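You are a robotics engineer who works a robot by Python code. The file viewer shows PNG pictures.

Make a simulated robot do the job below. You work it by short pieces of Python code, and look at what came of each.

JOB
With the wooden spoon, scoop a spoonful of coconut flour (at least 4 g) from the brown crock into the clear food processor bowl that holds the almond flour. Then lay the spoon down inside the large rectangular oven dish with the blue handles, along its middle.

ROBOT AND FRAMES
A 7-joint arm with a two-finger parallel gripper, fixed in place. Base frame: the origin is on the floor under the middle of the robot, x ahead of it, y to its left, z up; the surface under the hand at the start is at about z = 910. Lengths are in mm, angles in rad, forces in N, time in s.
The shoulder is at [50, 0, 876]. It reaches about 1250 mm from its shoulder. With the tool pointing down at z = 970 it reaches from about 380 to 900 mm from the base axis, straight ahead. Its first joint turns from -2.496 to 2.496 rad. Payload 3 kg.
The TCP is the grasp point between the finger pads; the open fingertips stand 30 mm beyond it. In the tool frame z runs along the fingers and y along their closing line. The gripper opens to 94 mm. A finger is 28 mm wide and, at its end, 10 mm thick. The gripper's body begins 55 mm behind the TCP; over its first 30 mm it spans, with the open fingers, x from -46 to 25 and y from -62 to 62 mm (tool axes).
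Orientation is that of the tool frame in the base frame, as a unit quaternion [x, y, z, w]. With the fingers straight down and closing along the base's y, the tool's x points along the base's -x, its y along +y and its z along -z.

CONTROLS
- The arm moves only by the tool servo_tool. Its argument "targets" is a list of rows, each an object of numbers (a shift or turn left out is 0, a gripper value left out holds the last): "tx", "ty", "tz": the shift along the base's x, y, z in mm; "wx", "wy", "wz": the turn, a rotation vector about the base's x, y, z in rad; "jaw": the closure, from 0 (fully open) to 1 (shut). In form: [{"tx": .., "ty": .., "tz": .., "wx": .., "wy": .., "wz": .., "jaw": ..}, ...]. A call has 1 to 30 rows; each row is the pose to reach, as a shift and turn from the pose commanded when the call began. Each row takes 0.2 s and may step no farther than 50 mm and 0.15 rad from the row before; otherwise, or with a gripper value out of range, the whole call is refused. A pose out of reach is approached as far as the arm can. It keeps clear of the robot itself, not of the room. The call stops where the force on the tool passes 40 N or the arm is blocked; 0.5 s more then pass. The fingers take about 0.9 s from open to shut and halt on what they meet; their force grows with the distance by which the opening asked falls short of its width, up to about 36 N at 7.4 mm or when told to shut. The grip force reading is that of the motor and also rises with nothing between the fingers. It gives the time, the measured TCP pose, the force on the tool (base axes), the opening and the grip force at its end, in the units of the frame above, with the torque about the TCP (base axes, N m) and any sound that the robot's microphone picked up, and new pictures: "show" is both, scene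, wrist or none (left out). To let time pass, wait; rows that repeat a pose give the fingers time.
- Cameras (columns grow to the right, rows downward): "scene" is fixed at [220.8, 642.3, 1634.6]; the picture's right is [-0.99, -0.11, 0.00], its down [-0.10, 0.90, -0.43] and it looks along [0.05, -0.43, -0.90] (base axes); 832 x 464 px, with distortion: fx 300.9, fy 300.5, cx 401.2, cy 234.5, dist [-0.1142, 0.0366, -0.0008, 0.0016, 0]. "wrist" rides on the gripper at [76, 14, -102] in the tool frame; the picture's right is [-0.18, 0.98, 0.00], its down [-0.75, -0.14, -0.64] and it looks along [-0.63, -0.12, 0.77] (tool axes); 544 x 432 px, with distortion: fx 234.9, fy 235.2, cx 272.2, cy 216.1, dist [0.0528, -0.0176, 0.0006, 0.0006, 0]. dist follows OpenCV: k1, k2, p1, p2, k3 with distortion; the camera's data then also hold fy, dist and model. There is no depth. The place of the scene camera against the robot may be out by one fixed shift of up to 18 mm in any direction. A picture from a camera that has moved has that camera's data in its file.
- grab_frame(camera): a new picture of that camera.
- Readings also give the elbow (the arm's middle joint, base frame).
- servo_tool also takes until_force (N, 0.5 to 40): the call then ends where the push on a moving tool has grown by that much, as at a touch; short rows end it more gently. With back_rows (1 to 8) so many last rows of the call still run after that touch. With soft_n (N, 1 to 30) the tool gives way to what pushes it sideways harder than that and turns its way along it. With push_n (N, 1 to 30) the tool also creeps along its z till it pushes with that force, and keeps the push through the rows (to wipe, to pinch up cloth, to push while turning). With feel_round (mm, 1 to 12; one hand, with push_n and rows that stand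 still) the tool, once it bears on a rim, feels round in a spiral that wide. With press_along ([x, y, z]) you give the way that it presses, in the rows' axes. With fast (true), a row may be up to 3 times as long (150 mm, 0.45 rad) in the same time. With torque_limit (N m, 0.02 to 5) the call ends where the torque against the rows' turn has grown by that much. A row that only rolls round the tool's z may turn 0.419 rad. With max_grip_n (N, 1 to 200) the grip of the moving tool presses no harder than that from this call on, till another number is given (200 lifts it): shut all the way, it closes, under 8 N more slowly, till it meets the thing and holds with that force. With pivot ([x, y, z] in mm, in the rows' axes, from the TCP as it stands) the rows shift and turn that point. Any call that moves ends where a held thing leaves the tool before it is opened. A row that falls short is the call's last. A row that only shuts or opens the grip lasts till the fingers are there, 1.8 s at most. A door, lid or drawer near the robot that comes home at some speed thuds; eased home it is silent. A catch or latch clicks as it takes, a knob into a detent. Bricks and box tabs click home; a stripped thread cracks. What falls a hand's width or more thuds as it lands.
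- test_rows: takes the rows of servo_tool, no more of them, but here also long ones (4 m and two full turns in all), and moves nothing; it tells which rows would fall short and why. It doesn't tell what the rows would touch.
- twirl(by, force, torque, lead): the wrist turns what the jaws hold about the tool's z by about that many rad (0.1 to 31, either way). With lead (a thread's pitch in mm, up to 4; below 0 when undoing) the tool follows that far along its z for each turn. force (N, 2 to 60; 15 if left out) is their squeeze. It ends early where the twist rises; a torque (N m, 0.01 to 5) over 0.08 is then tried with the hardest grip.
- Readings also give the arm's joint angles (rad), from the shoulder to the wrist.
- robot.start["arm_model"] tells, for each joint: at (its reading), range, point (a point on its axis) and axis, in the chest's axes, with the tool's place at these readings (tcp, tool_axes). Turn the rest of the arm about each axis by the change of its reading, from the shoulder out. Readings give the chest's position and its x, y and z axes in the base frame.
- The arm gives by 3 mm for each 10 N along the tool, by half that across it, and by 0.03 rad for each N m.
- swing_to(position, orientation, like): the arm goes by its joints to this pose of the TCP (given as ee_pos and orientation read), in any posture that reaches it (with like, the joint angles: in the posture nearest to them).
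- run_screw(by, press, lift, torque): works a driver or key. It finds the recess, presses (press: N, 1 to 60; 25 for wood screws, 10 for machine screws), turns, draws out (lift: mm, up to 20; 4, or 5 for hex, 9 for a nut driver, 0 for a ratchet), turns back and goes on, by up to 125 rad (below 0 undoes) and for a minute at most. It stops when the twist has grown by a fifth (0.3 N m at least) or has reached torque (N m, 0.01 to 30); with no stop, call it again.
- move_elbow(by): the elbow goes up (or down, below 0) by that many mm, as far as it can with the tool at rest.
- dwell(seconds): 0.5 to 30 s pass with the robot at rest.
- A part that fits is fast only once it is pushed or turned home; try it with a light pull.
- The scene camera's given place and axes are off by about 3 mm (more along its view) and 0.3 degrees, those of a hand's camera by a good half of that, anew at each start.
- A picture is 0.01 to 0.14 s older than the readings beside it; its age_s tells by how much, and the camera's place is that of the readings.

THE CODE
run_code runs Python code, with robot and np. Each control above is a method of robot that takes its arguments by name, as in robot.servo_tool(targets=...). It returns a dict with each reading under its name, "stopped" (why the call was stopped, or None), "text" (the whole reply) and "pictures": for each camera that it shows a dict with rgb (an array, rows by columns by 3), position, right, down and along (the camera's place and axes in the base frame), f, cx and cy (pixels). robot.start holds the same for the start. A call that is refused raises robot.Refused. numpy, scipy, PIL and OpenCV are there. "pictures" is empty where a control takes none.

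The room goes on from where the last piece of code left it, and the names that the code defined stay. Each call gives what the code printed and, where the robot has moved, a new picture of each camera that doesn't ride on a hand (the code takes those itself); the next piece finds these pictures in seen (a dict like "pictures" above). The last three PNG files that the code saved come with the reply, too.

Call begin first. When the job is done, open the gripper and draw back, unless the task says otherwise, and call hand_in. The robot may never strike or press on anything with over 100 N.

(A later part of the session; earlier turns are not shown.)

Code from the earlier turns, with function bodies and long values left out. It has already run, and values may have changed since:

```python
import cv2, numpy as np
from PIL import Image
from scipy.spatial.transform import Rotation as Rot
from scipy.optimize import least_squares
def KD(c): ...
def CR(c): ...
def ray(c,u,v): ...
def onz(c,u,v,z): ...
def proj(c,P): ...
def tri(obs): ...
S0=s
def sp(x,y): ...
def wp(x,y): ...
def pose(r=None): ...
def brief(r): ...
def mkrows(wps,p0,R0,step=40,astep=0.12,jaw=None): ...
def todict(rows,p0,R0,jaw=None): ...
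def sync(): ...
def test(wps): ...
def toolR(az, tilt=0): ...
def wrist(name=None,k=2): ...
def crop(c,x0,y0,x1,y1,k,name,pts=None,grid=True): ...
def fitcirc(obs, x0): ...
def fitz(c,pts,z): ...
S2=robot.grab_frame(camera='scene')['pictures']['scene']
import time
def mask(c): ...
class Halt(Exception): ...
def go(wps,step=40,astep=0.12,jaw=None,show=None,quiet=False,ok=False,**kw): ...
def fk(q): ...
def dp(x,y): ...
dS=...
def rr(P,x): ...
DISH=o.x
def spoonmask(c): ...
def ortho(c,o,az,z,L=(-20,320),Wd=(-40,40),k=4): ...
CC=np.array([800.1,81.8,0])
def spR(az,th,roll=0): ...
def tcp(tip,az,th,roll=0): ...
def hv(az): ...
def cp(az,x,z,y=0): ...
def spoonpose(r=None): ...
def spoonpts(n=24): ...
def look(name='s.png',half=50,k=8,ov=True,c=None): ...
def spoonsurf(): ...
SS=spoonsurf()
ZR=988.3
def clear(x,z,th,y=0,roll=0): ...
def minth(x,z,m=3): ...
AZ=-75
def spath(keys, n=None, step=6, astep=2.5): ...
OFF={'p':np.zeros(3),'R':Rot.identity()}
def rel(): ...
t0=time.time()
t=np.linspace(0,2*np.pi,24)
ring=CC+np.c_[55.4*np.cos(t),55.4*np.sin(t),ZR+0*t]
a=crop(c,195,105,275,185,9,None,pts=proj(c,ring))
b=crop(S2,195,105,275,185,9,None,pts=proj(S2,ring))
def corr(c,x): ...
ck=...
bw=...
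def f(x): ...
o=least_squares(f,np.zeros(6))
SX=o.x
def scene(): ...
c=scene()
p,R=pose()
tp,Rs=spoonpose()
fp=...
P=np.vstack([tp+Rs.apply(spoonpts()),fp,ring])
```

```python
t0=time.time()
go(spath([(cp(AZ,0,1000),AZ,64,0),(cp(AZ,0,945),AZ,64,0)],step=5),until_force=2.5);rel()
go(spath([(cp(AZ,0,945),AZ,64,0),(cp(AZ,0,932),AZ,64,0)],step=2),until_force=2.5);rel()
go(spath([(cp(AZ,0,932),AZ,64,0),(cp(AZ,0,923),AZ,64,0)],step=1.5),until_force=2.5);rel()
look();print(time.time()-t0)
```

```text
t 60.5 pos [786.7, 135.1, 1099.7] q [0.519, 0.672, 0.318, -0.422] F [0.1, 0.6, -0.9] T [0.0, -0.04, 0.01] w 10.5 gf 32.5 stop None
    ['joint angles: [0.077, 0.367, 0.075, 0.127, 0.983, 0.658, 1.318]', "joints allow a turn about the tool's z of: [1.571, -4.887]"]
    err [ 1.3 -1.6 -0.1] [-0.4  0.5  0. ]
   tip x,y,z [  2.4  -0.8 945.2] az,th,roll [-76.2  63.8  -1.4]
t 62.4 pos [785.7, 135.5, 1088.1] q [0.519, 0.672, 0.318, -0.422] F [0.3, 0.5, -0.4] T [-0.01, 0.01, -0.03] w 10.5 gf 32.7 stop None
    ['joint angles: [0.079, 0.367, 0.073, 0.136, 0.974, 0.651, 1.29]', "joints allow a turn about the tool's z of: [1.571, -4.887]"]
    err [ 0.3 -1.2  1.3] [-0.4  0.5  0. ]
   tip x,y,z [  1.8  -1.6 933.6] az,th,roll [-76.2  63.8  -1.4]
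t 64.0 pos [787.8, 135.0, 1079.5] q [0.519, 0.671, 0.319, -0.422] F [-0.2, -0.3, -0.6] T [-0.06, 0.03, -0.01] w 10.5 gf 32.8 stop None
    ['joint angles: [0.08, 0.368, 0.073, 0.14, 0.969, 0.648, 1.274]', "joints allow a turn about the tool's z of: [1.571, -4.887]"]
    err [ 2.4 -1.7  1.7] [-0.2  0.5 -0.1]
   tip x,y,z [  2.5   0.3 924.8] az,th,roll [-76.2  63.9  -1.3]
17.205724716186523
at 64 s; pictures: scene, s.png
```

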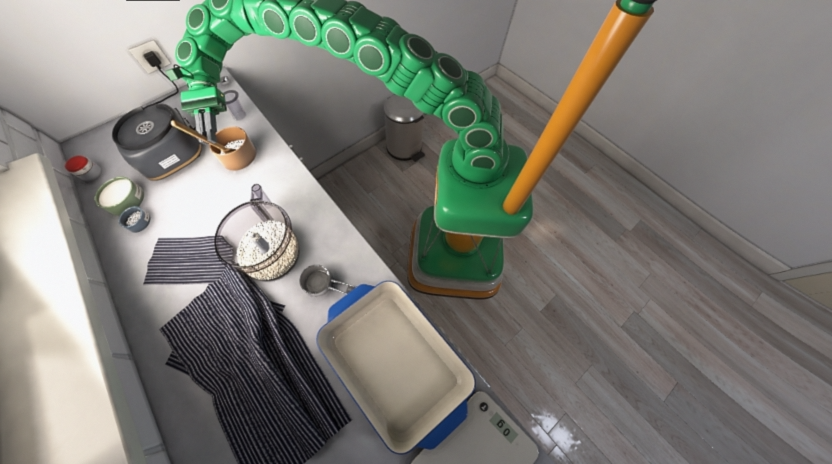

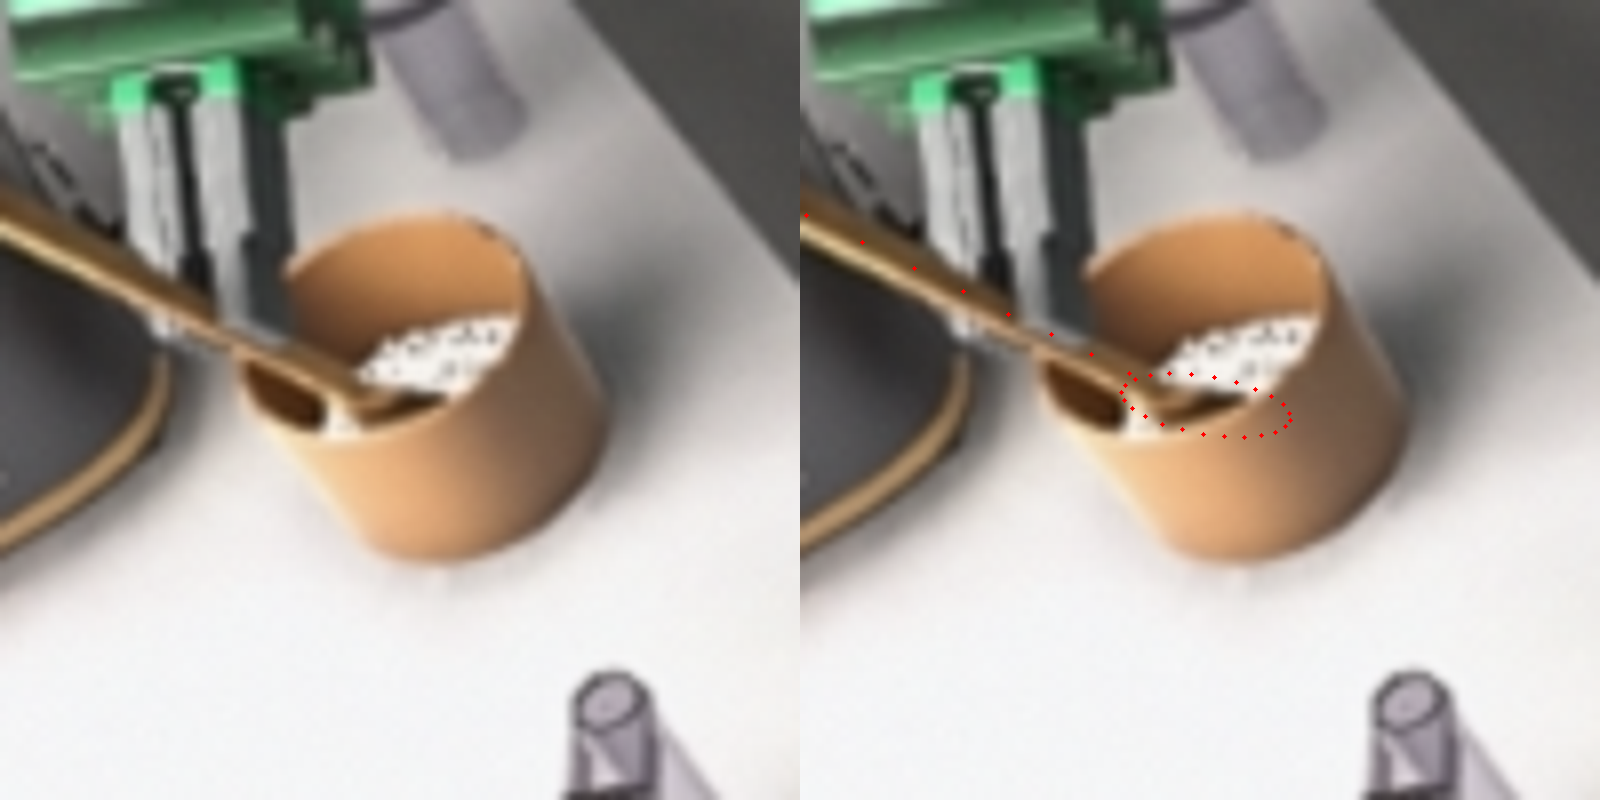

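```python
go(spath([(cp(AZ,0,923),AZ,64,0),(cp(AZ,1,921),AZ,63,0),(cp(AZ,10,921),AZ,57,0),(cp(AZ,20,921),AZ,52,0)],step=2,astep=1.3),until_force=2.5);rel()
go(spath([(cp(AZ,20,921),AZ,52,0),(cp(AZ,30,921),AZ,47.5,0),(cp(AZ,40,921.5),AZ,43.5,0)],step=2,astep=1.3),until_force=2.5);rel()
look()
```

```text
t 70.8 pos [784.0, 145.6, 1061.6] q [0.548, 0.713, 0.264, -0.35] F [-0.2, 0.9, 0.6] T [0.05, 0.0, -0.02] w 10.5 gf 32.5 stop None
    ['joint angles: [0.112, 0.347, 0.009, 0.148, 0.843, 0.613, 1.276]', "joints allow a turn about the tool's z of: [1.745, -4.887]"]
    err [ 1.4 -1.6  1. ] [-0.1  0.4  0.1]
   tip x,y,z [ 22.    0.1 922.1] az,th,roll [-75.4  52.   -0.7]
t 73.5 pos [784.1, 145.7, 1047.1] q [0.567, 0.734, 0.225, -0.298] F [1.0, 0.6, 0.0] T [0.03, 0.01, 0.02] w 10.5 gf 33.0 stop None
    ['joint angles: [0.134, 0.337, -0.033, 0.155, 0.763, 0.588, 1.286]', "joints allow a turn about the tool's z of: [1.571, -4.887]"]
    err [ 1.4 -1.2  0.5] [ 0.2  0.5 -0.2]
   tip x,y,z [ 40.7  -0.2 921.4] az,th,roll [-75.6  43.9  -0.6]
at 74 s; pictures: scene, s.png
```

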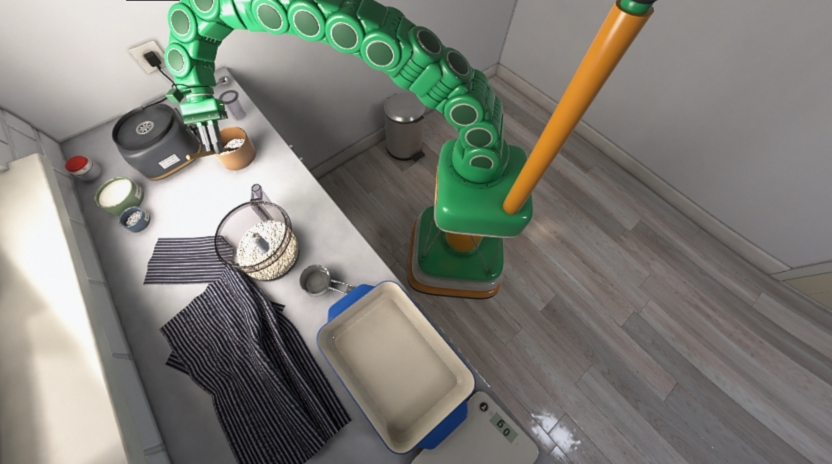

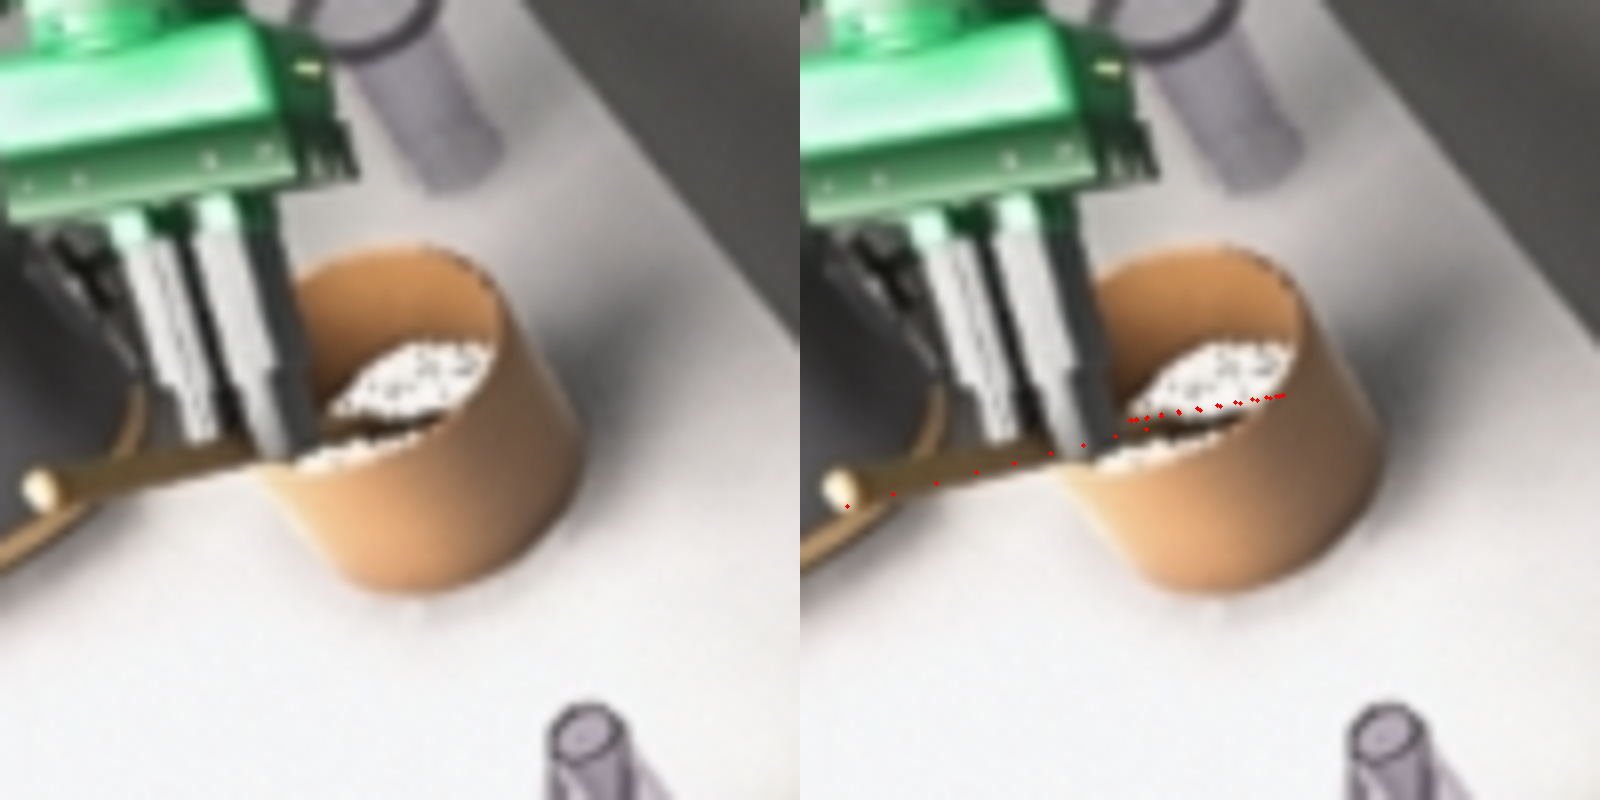

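```python
keys=[(cp(AZ,40,921.5),AZ,43.5,0),(cp(AZ,46.5,924),AZ,40,0),(cp(AZ,47.5,929),AZ,37.5,0),(cp(AZ,47.5,937),AZ,34,0)]
go(spath(keys,step=1.5,astep=1),until_force=2.5);rel()
keys=[keys[-1],(cp(AZ,47.5,945),AZ,30.5,0),(cp(AZ,47.5,953),AZ,26.5,0),(cp(AZ,47.5,961),AZ,22.5,0)]
go(spath(keys,step=2,astep=1),until_force=2.5);rel()
look('a.png')
keys=[keys[-1],(cp(AZ,47.5,969),AZ,18,0),(cp(AZ,47,977),AZ,14,0),(cp(AZ,46,985),AZ,10,0),(cp(AZ,44,996),AZ,4,0),(cp(AZ,42,1010),AZ,-1,0)]
go(spath(keys,step=2,astep=1),until_force=2.5);rel()
look('b.png')
```

```text
t 81.1 pos [780.4, 157.3, 1044.7] q [0.585, 0.756, 0.178, -0.234] F [-0.1, -0.5, -0.1] T [0.02, 0.02, 0.04] w 10.5 gf 32.6 stop None
    ['joint angles: [0.147, 0.318, -0.089, 0.162, 0.679, 0.562, 1.335]', "joints allow a turn about the tool's z of: [1.571, -4.887]"]
    err [ 0.8 -0.9  2.1] [ 0.1  0.3 -0.4]
   tip x,y,z [ 48.2  -0.8 938.6] az,th,roll [-75.6  34.2  -0.3]
t 83.9 pos [775.2, 174.3, 1040.1] q [0.599, 0.776, 0.118, -0.158] F [-0.7, 0.2, 0.0] T [0.02, -0.02, 0.0] w 10.5 gf 32.7 stop None
    ['joint angles: [0.204, 0.305, -0.188, 0.154, 0.618, 0.548, 1.433]', "joints allow a turn about the tool's z of: [1.571, -4.887]"]
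    err [ 0.4 -1.8  0.8] [ 0.1  0.4 -0.3]
   tip x,y,z [ 49.   -1.2 961.2] az,th,roll [-75.4  22.7  -0.4]
t 90.6 pos [769.7, 199.3, 1025.5] q [0.611, 0.792, -0.006, 0.004] F [-0.1, 0.5, -1.5] T [0.03, 0.02, 0.03] w 10.5 gf 32.1 stop None
    ['joint angles: [0.213, 0.298, -0.316, 0.127, 0.367, 0.545, 1.644]', "joints allow a turn about the tool's z of: [1.396, -4.887]"]
    err [ 1.2 -0.6  1.6] [ 0.1  0.3 -0.3]
   tip x,y,z [  42.8    0.1 1010.9] az,th,roll [-75.3  -0.8  -0.3]
at 91 s; pictures: scene, a.png, b.png
```

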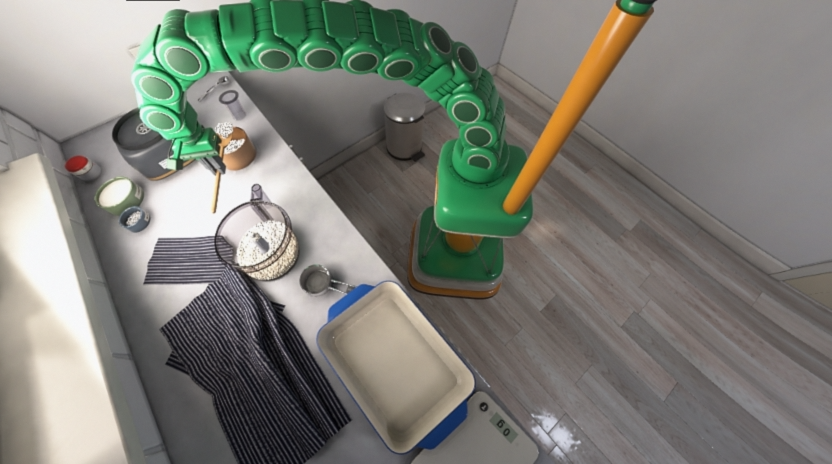

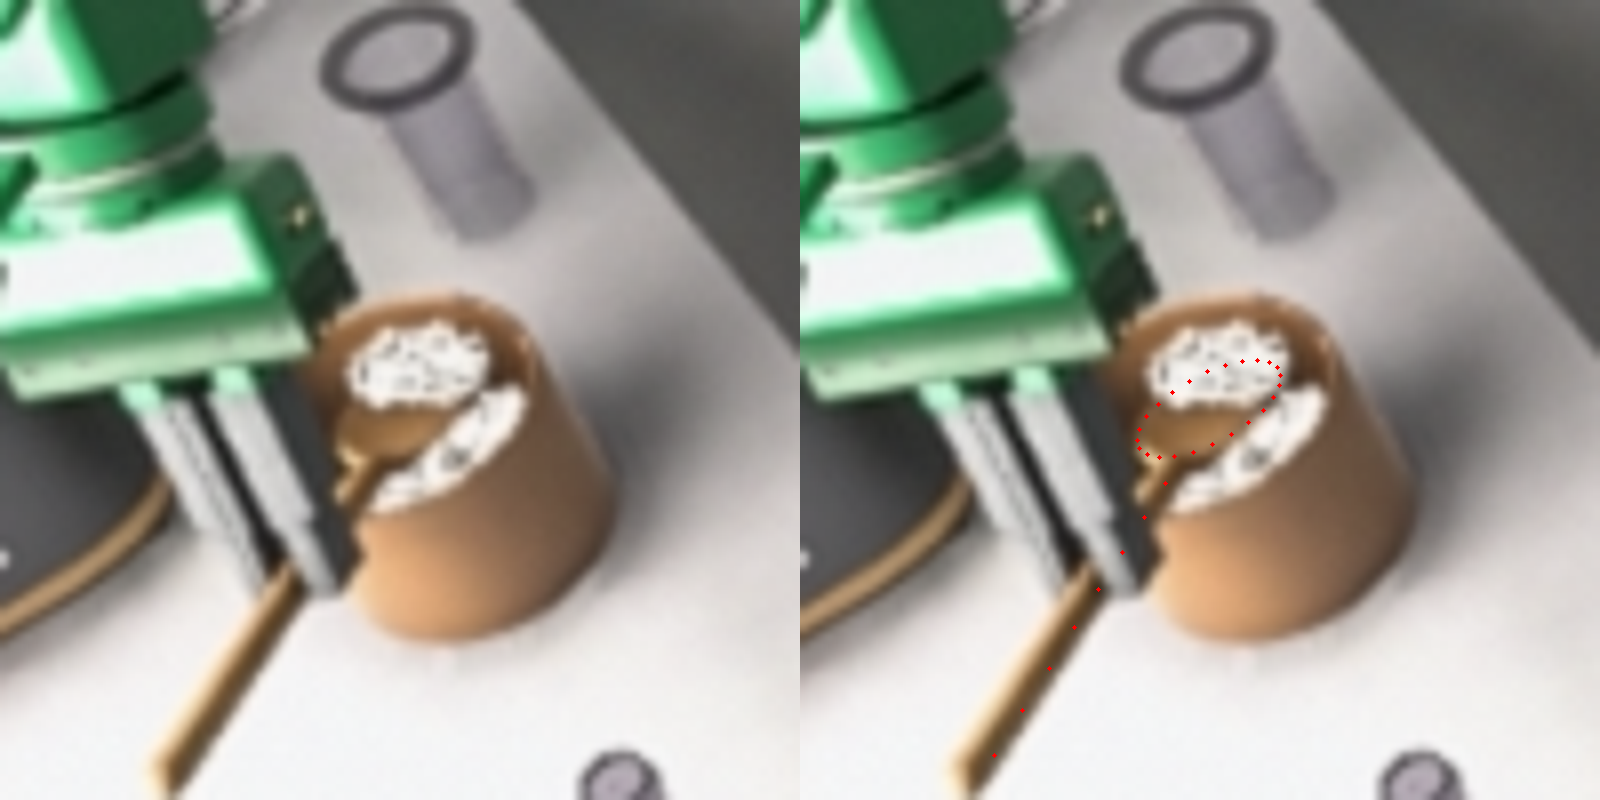

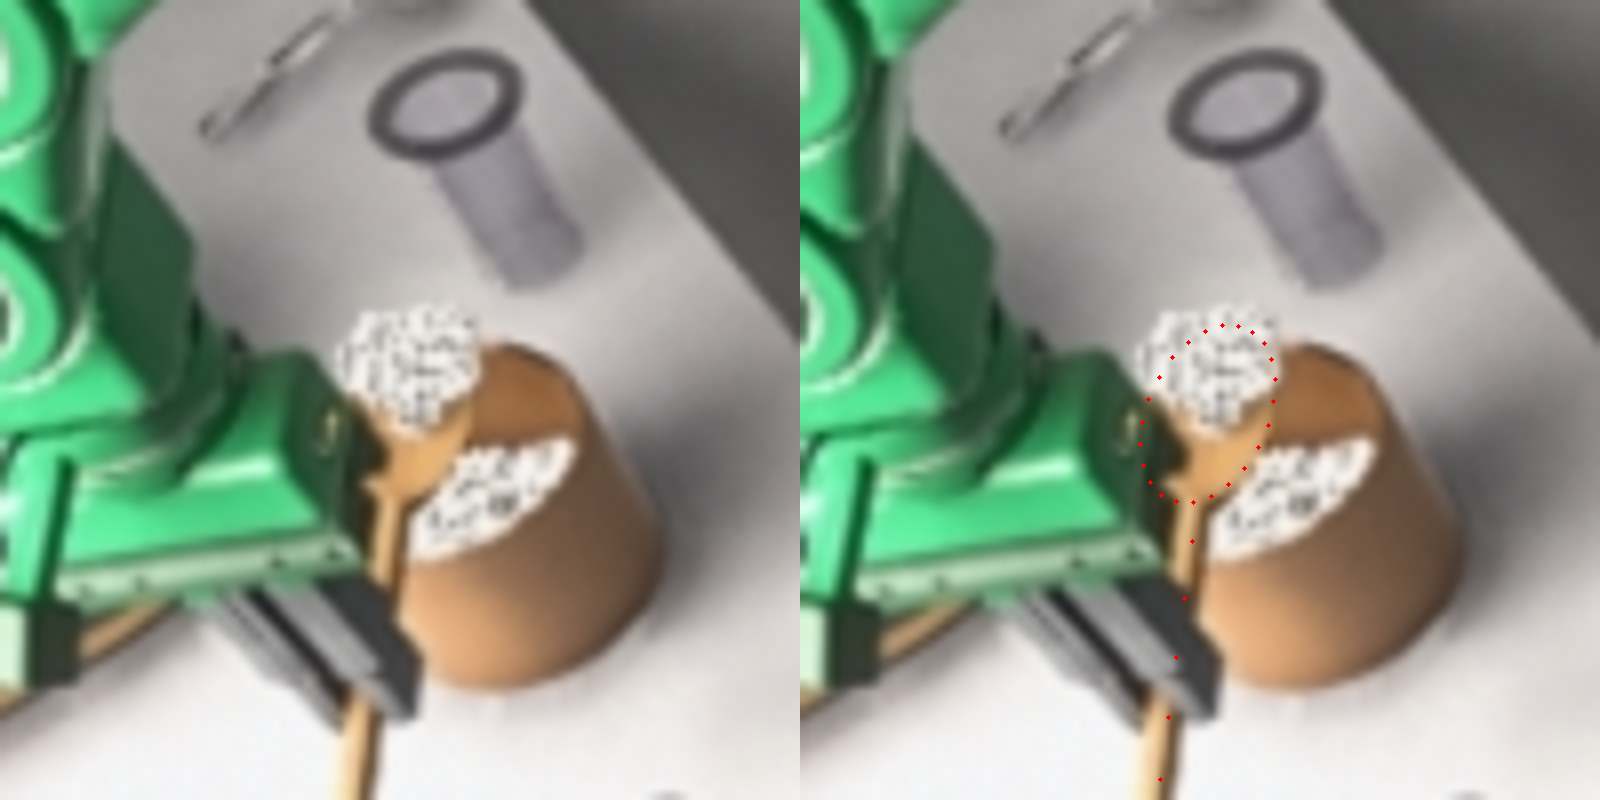

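```python
keys=[(cp(AZ,42,1010),AZ,-1,0),(cp(AZ,30,1016),AZ,-3,0),(cp(AZ,28,1022),AZ,-8,0)]
go(spath(keys,step=2,astep=1),until_force=2.5);rel()
look('a.png',half=35,k=11)
j=[]
for i in range(3):
    j+=[tcp(cp(AZ,31,1022),AZ,-8),tcp(cp(AZ,25,1022),AZ,-8)]
for i in range(2):
    j+=[tcp(cp(AZ,28,1022,3),AZ,-8),tcp(cp(AZ,28,1022,-3),AZ,-8)]
j+=[tcp(cp(AZ,28,1022),AZ,-8)]*3
go(j);rel()
look('b.png',half=35,k=11)
```

```text
t 93.7 pos [766.3, 211.8, 1015.6] q [0.61, 0.789, -0.043, 0.053] F [-0.3, 0.0, -0.2] T [-0.01, 0.0, 0.03] w 10.5 gf 32.7 stop None
    ['joint angles: [0.202, 0.304, -0.353, 0.117, 0.274, 0.552, 1.723]', "joints allow a turn about the tool's z of: [1.222, -4.887]"]
    err [ 1.6 -2.1 -0.2] [ 0.1  0.2 -0.4]
   tip x,y,z [  30.4   -0.2 1021.3] az,th,roll [-75.4  -7.8  -0.2]
t 96.8 pos [766.0, 212.0, 1016.1] q [0.61, 0.79, -0.042, 0.053] F [-0.2, -0.5, -0.9] T [0.05, 0.01, -0.05] w 10.6 gf 32.7 stop None
    ['mean force: [0.0, 0.0, -0.88]', 'joint angles: [0.225, 0.304, -0.367, 0.11, 0.286, 0.557, 1.73]', "joints allow a turn about the tool's z of: [1.222, -4.887]"]
    err [ 1.3 -1.9  0.3] [ 0.2  0.2 -0.4]
   tip x,y,z [  30.2   -0.2 1021.6] az,th,roll [-75.3  -7.8  -0.1]
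at 97 s; pictures: scene, a.png, b.png
```

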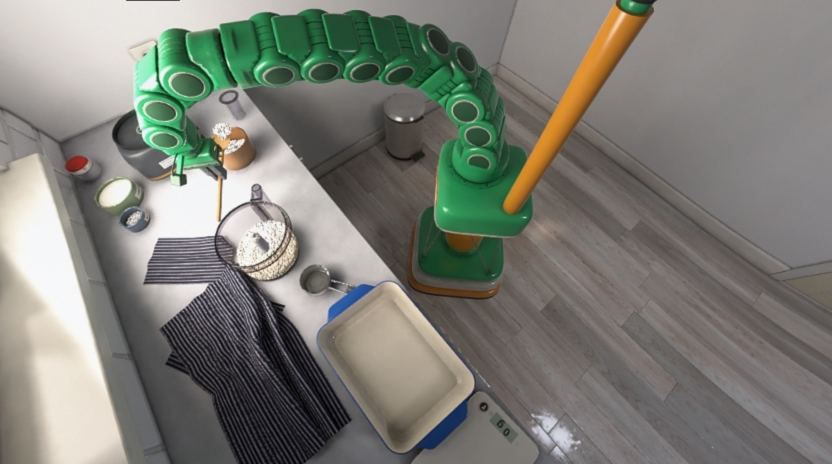

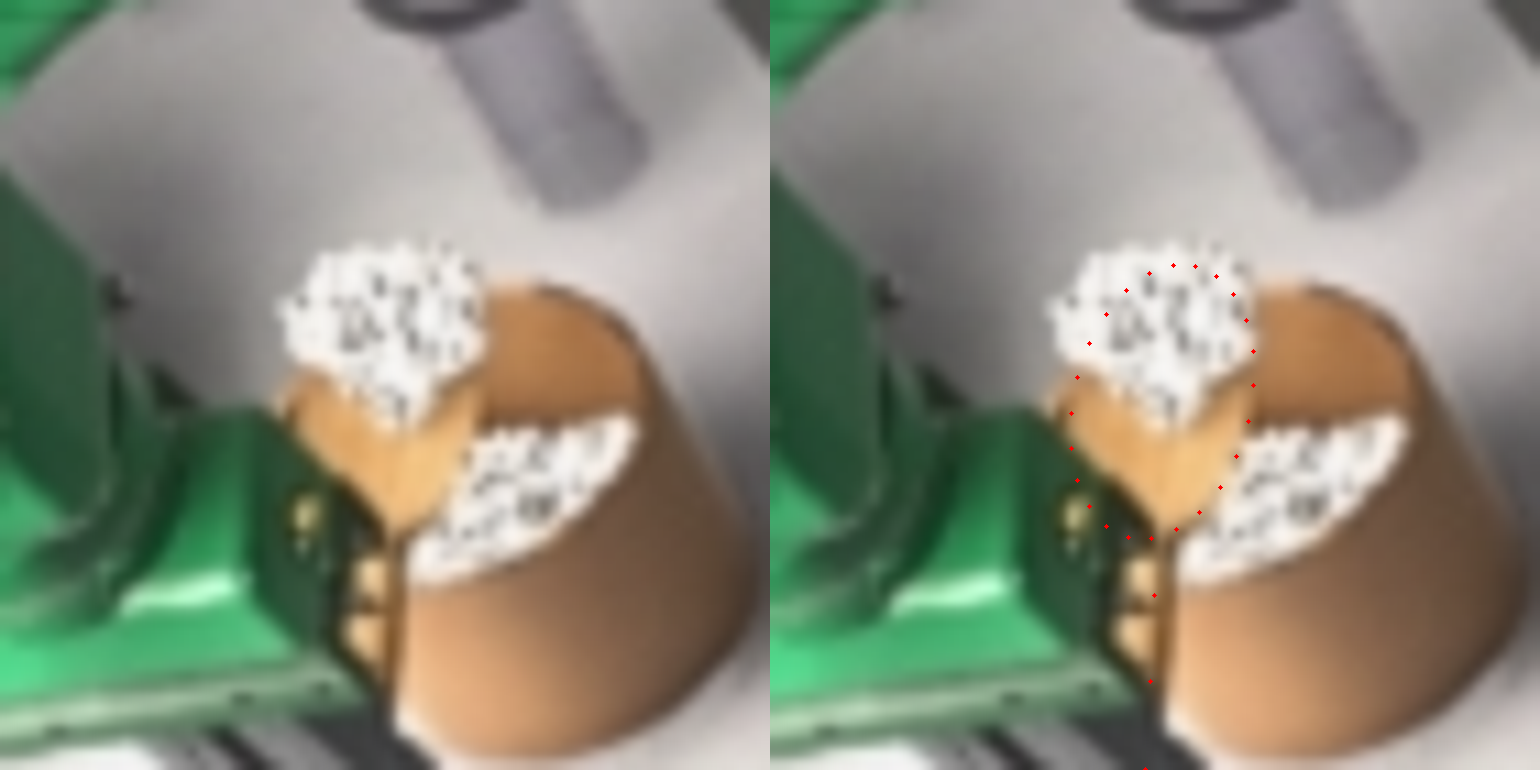

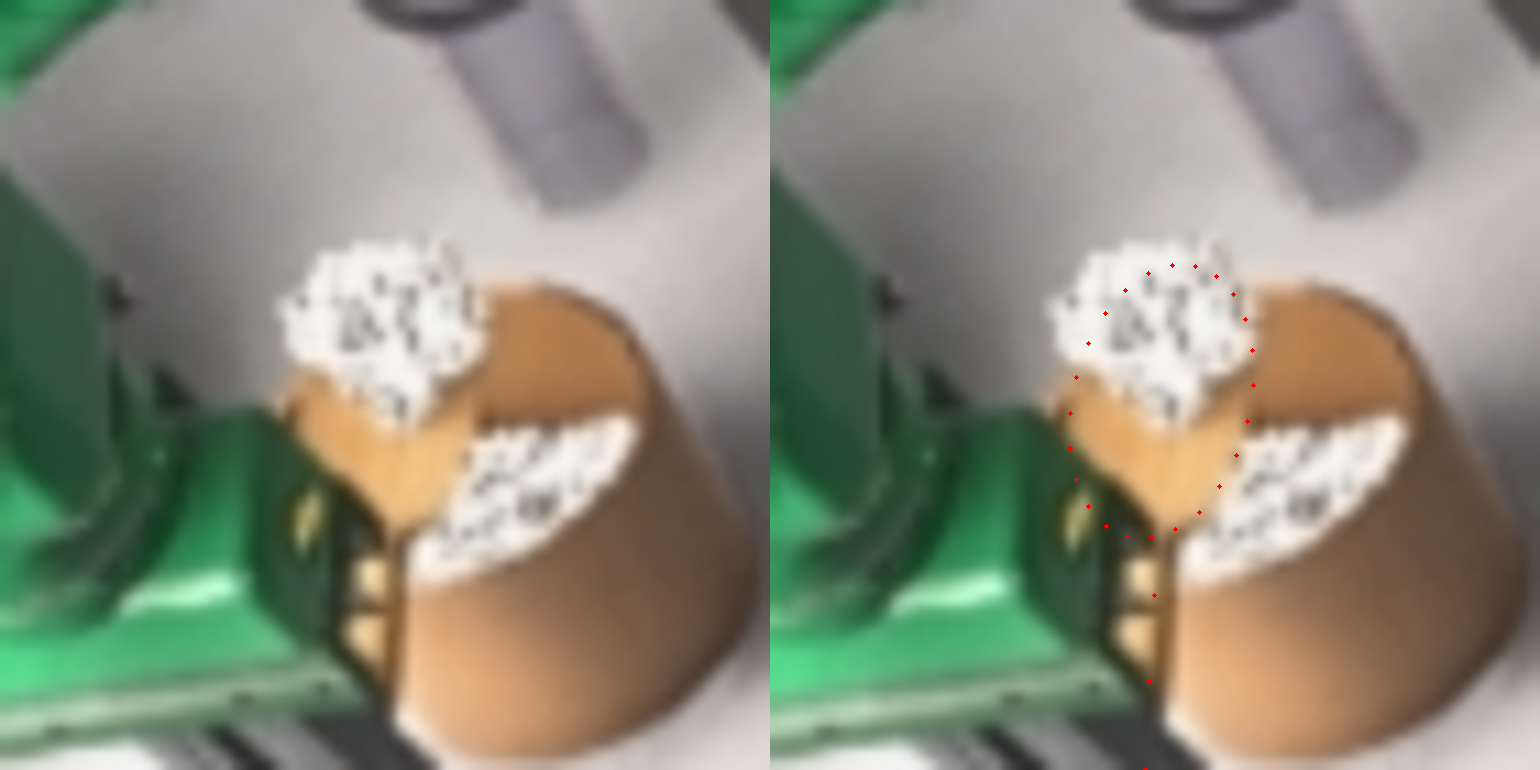

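```python
BC=np.array([592.3,387.5,0]);BZ=-50
def bp(x,z,y=0,az=None):
    az=BZ if az is None else az
    return BC+hv(az)*x+hv(az+90)*y+[0,0,z]
test([tcp(cp(AZ,28,1105),AZ,-5),tcp(bp(35,1105),BZ,-5),tcp(bp(38,1075),BZ,0),tcp(bp(40,1045),BZ,20),tcp(bp(40,1025),BZ,45),tcp(bp(40,1022),BZ,75)])
def smooth(a,b,n):
    A=np.r_[a[0],a[1:]];B=np.r_[b[0],b[1:]];out=[]
    for i in range(1,n+1):
        u=0.5-0.5*np.cos(np.pi*i/n);X=A+(B-A)*u;out.append(tcp(X[:3],*X[3:]))
    return out
go(smooth((cp(AZ,28,1022),AZ,-8,0),(cp(AZ,22,1105),AZ,-5,0),18));rel()
look('a.png',half=35,k=11)
```

```text
every row is in reach
t 100.6 pos [765.1, 217.6, 1108.5] q [0.61, 0.791, -0.028, 0.034] F [-0.6, -0.2, -0.9] T [0.03, 0.0, 0.01] w 10.6 gf 33.0 stop None
    ['joint angles: [0.086, 0.305, -0.248, 0.07, 0.218, 0.628, 1.703]', "joints allow a turn about the tool's z of: [1.222, -4.712]"]
    err [ 2.  -2.2  1.1] [-0.1  0.1 -0.3]
   tip x,y,z [  24.6    0.5 1106.2] az,th,roll [-75.3  -5.   -0.2]
at 101 s; pictures: scene, a.png
```

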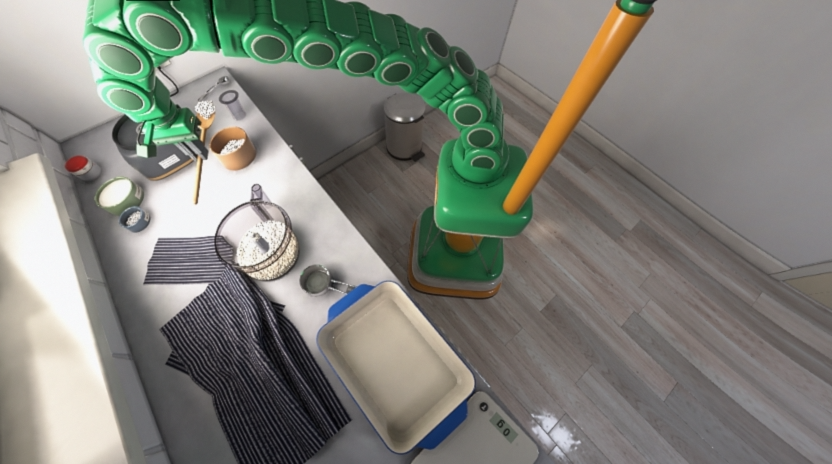

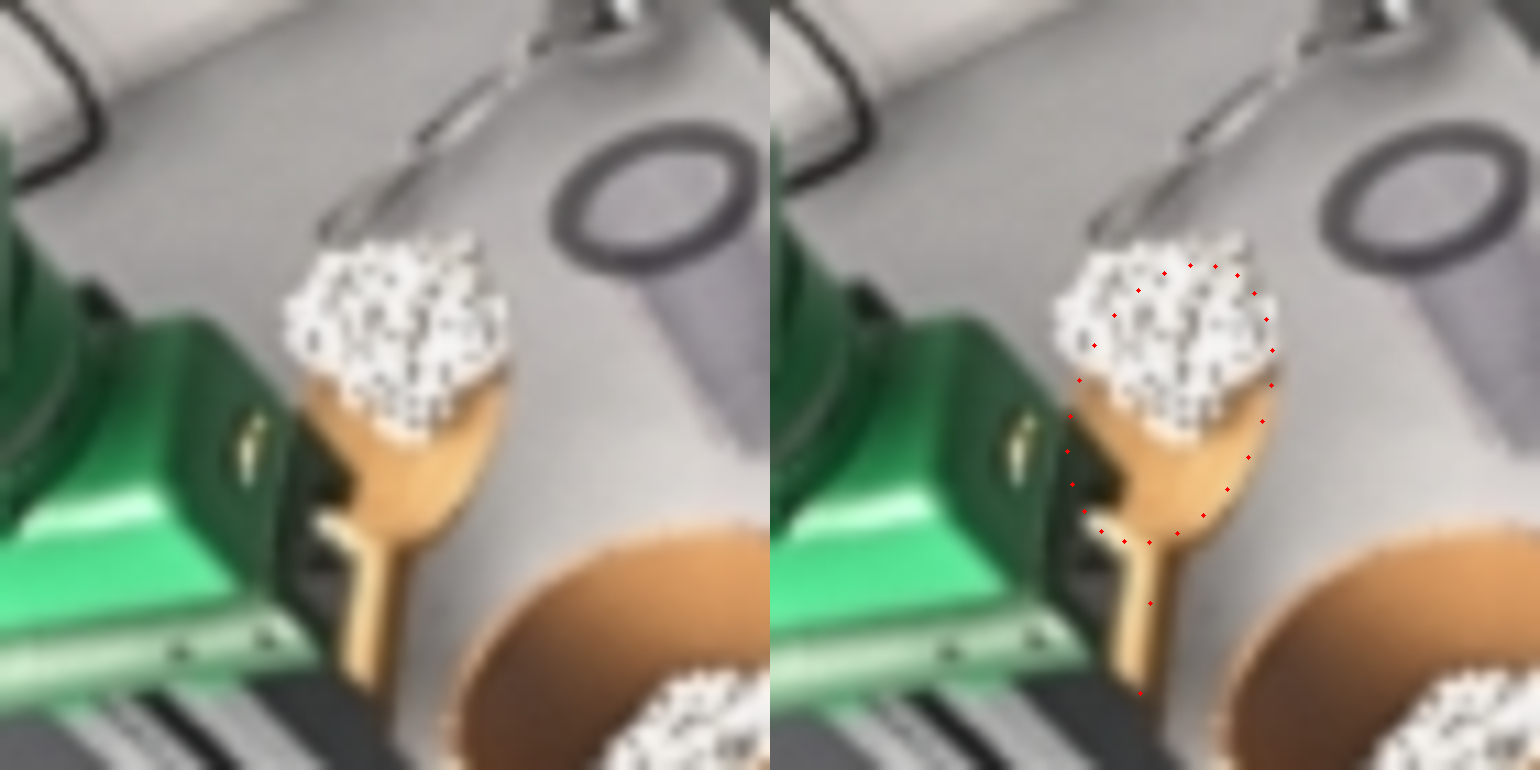

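```python
BZ=-60
test([tcp(bp(35,1105),BZ,-5),tcp(bp(38,1075),BZ,0),tcp(bp(40,1045),BZ,20),tcp(bp(40,1025),BZ,45),tcp(bp(40,1022),BZ,75)])
def relb():
    tp,Rs=spoonpose();d=tp-BC;e=Rs.as_euler('ZYX',degrees=True)
    print('   tip x,y,z',np.array([d@hv(BZ),d@hv(BZ+90),tp[2]]),'az,th,roll',e)
A=(cp(AZ,22,1105),AZ,-5,0);B=(bp(30,1102),BZ,-5,0)
M=((A[0]+B[0])/2,(AZ+BZ)/2,-5,0)
go(smooth(A,M,28));go(smooth(M,B,28));relb()
SL=look('a.png',half=35,k=11)
Wc=wrist('w1.png')
```

```text
every row is in reach
t 106.5 pos [644.1, 361.8, 1105.6] q [0.557, 0.83, -0.025, 0.033] F [0.6, 0.6, -1.6] T [0.03, 0.0, -0.01] w 10.6 gf 33.7 stop None
    ['joint angles: [-0.084, 0.234, -0.311, 0.154, 0.382, 0.576, 1.754]', "joints allow a turn about the tool's z of: [1.222, -4.887]"]
    err [ 0.6 -1.5 -0.3] [ 0.1  0.4 -0.2]
t 112.6 pos [525.3, 503.1, 1106.0] q [0.502, 0.864, -0.022, 0.038] F [0.0, -0.6, -0.5] T [0.02, -0.04, -0.01] w 10.6 gf 33.5 stop None
    ['joint angles: [-0.241, 0.23, -0.367, 0.133, 0.468, 0.59, 1.906]', "joints allow a turn about the tool's z of: [1.047, -5.061]"]
    err [ 0.4 -1.2  1.6] [-0.  -0.  -0.3]
   tip x,y,z [  31.2   -1.1 1103.6] az,th,roll [-60.3  -5.    0. ]
at 113 s; pictures: scene, a.png, w1.png
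```

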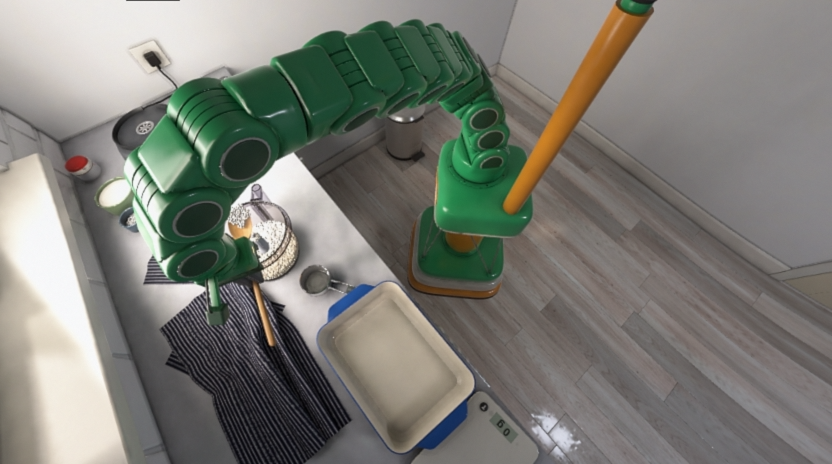

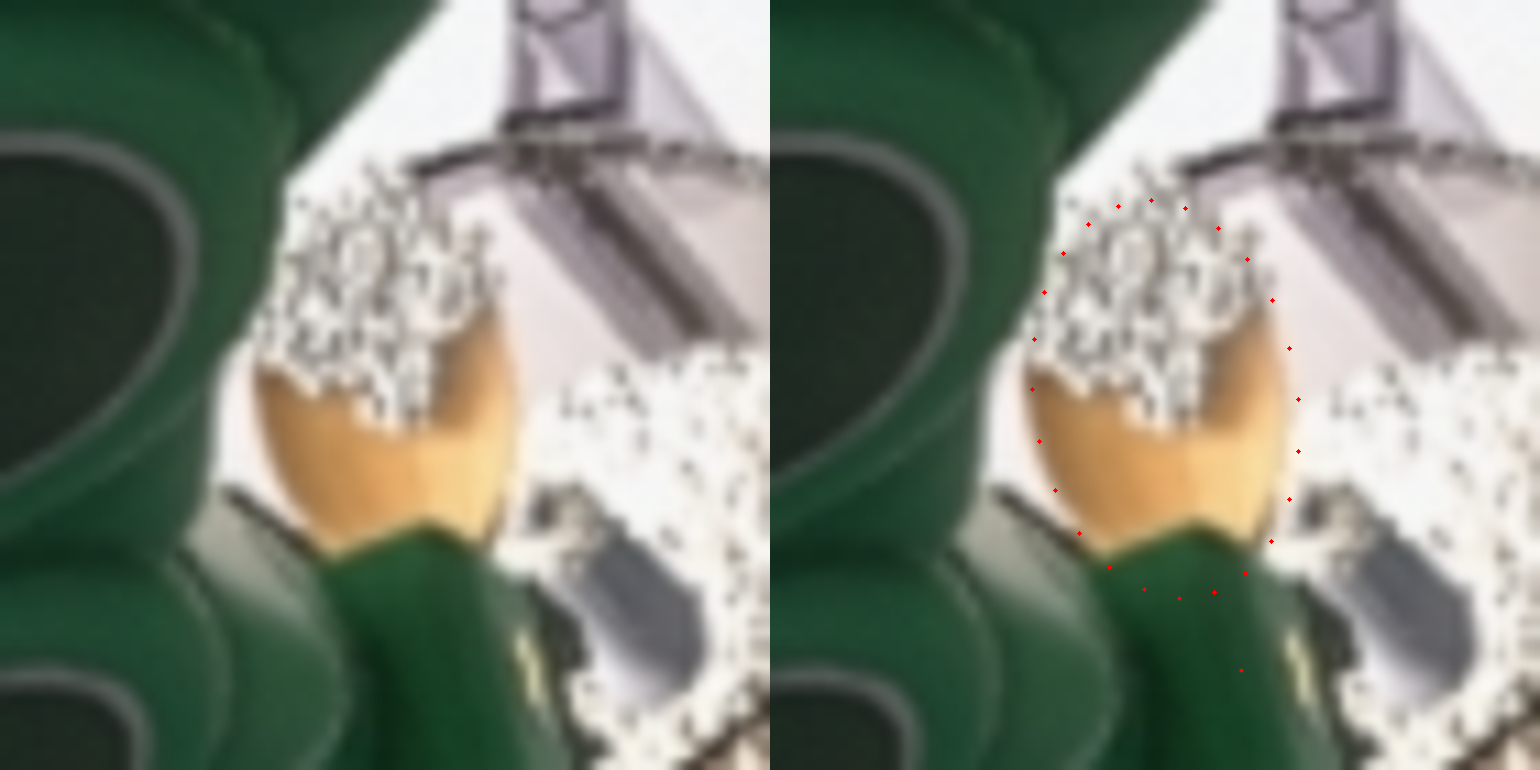

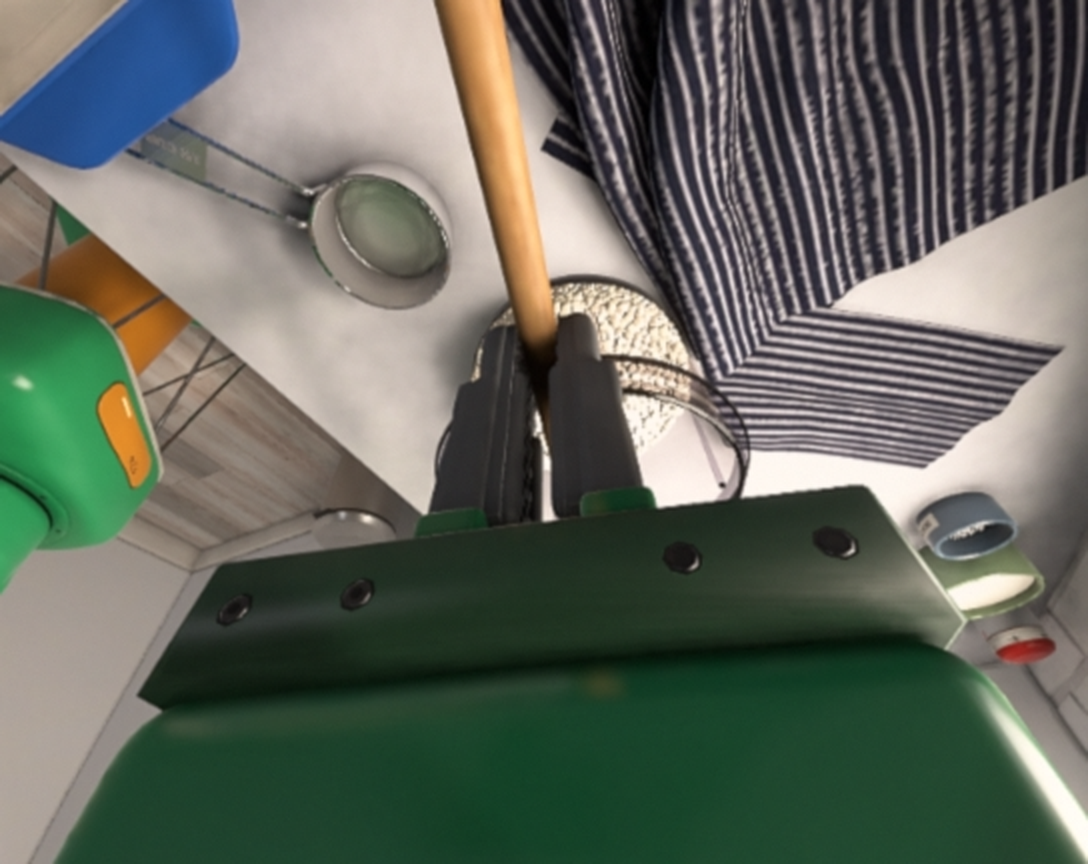

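```python
import re
def weigh(n=4,s=20):
    out=[]
    for i in range(n):
        r=robot.dwell(seconds=s);out.append(r['mean force']);print(r['time_s'],r['mean force'],r['ft_torque'])
    return np.array(out)
t0=time.time();WL=weigh();print(WL.mean(0).round(3).tolist(),time.time()-t0)
SL2=look('a.png',half=35,k=11)
```

```text
132.6 [0.03, -0.02, -0.51] [-0.02, 0.05, 0.01]
152.6 [-0.02, 0.07, -0.54] [0.01, 0.04, -0.02]
172.6 [-0.03, 0.03, -0.59] [0.02, 0.03, -0.05]
192.6 [-0.01, 0.02, -0.54] [0.0, 0.02, 0.02]
[-0.008, 0.025, -0.545] 96.97416591644287
at 193 s; pictures: scene, a.png
```

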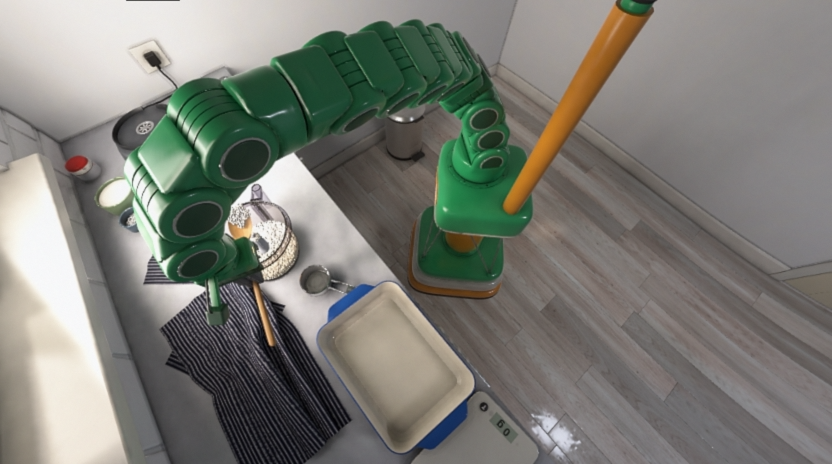

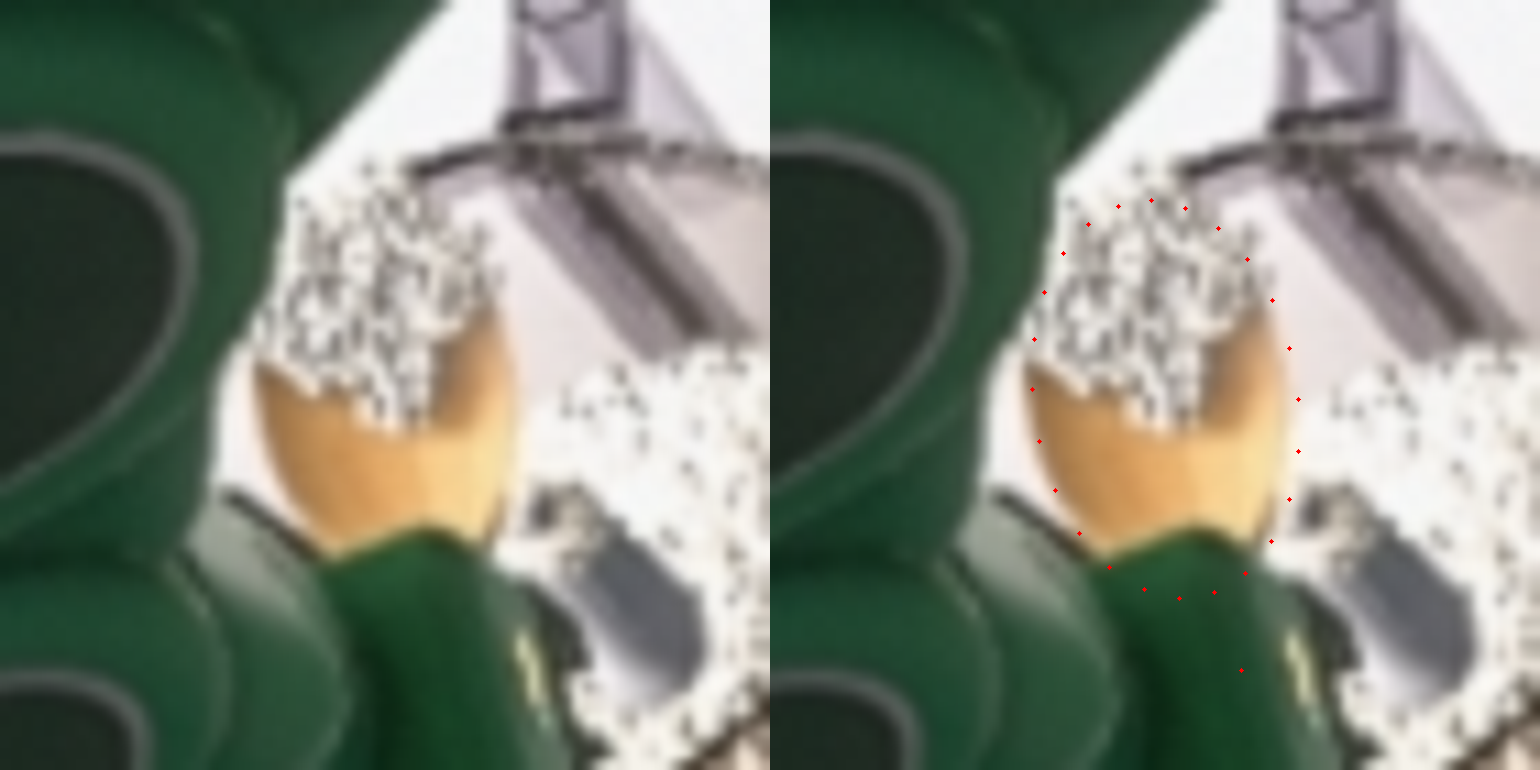

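```python
WL2=weigh(6,30);print(WL2.mean(0).round(3).tolist())
SL3=look('a.png',half=35,k=11)
```

```text
222.6 [0.0, -0.03, -0.59] [0.01, 0.01, 0.01]
252.6 [0.0, -0.04, -0.56] [-0.02, -0.01, -0.01]
282.6 [-0.02, 0.0, -0.6] [0.0, 0.02, -0.03]
312.6 [-0.02, -0.04, -0.56] [0.03, 0.04, 0.02]
342.6 [-0.01, -0.03, -0.51] [-0.01, 0.0, 0.0]
372.6 [0.01, 0.0, -0.56] [0.01, 0.04, -0.06]
[-0.007, -0.023, -0.563]
at 373 s; pictures: scene, a.png
```

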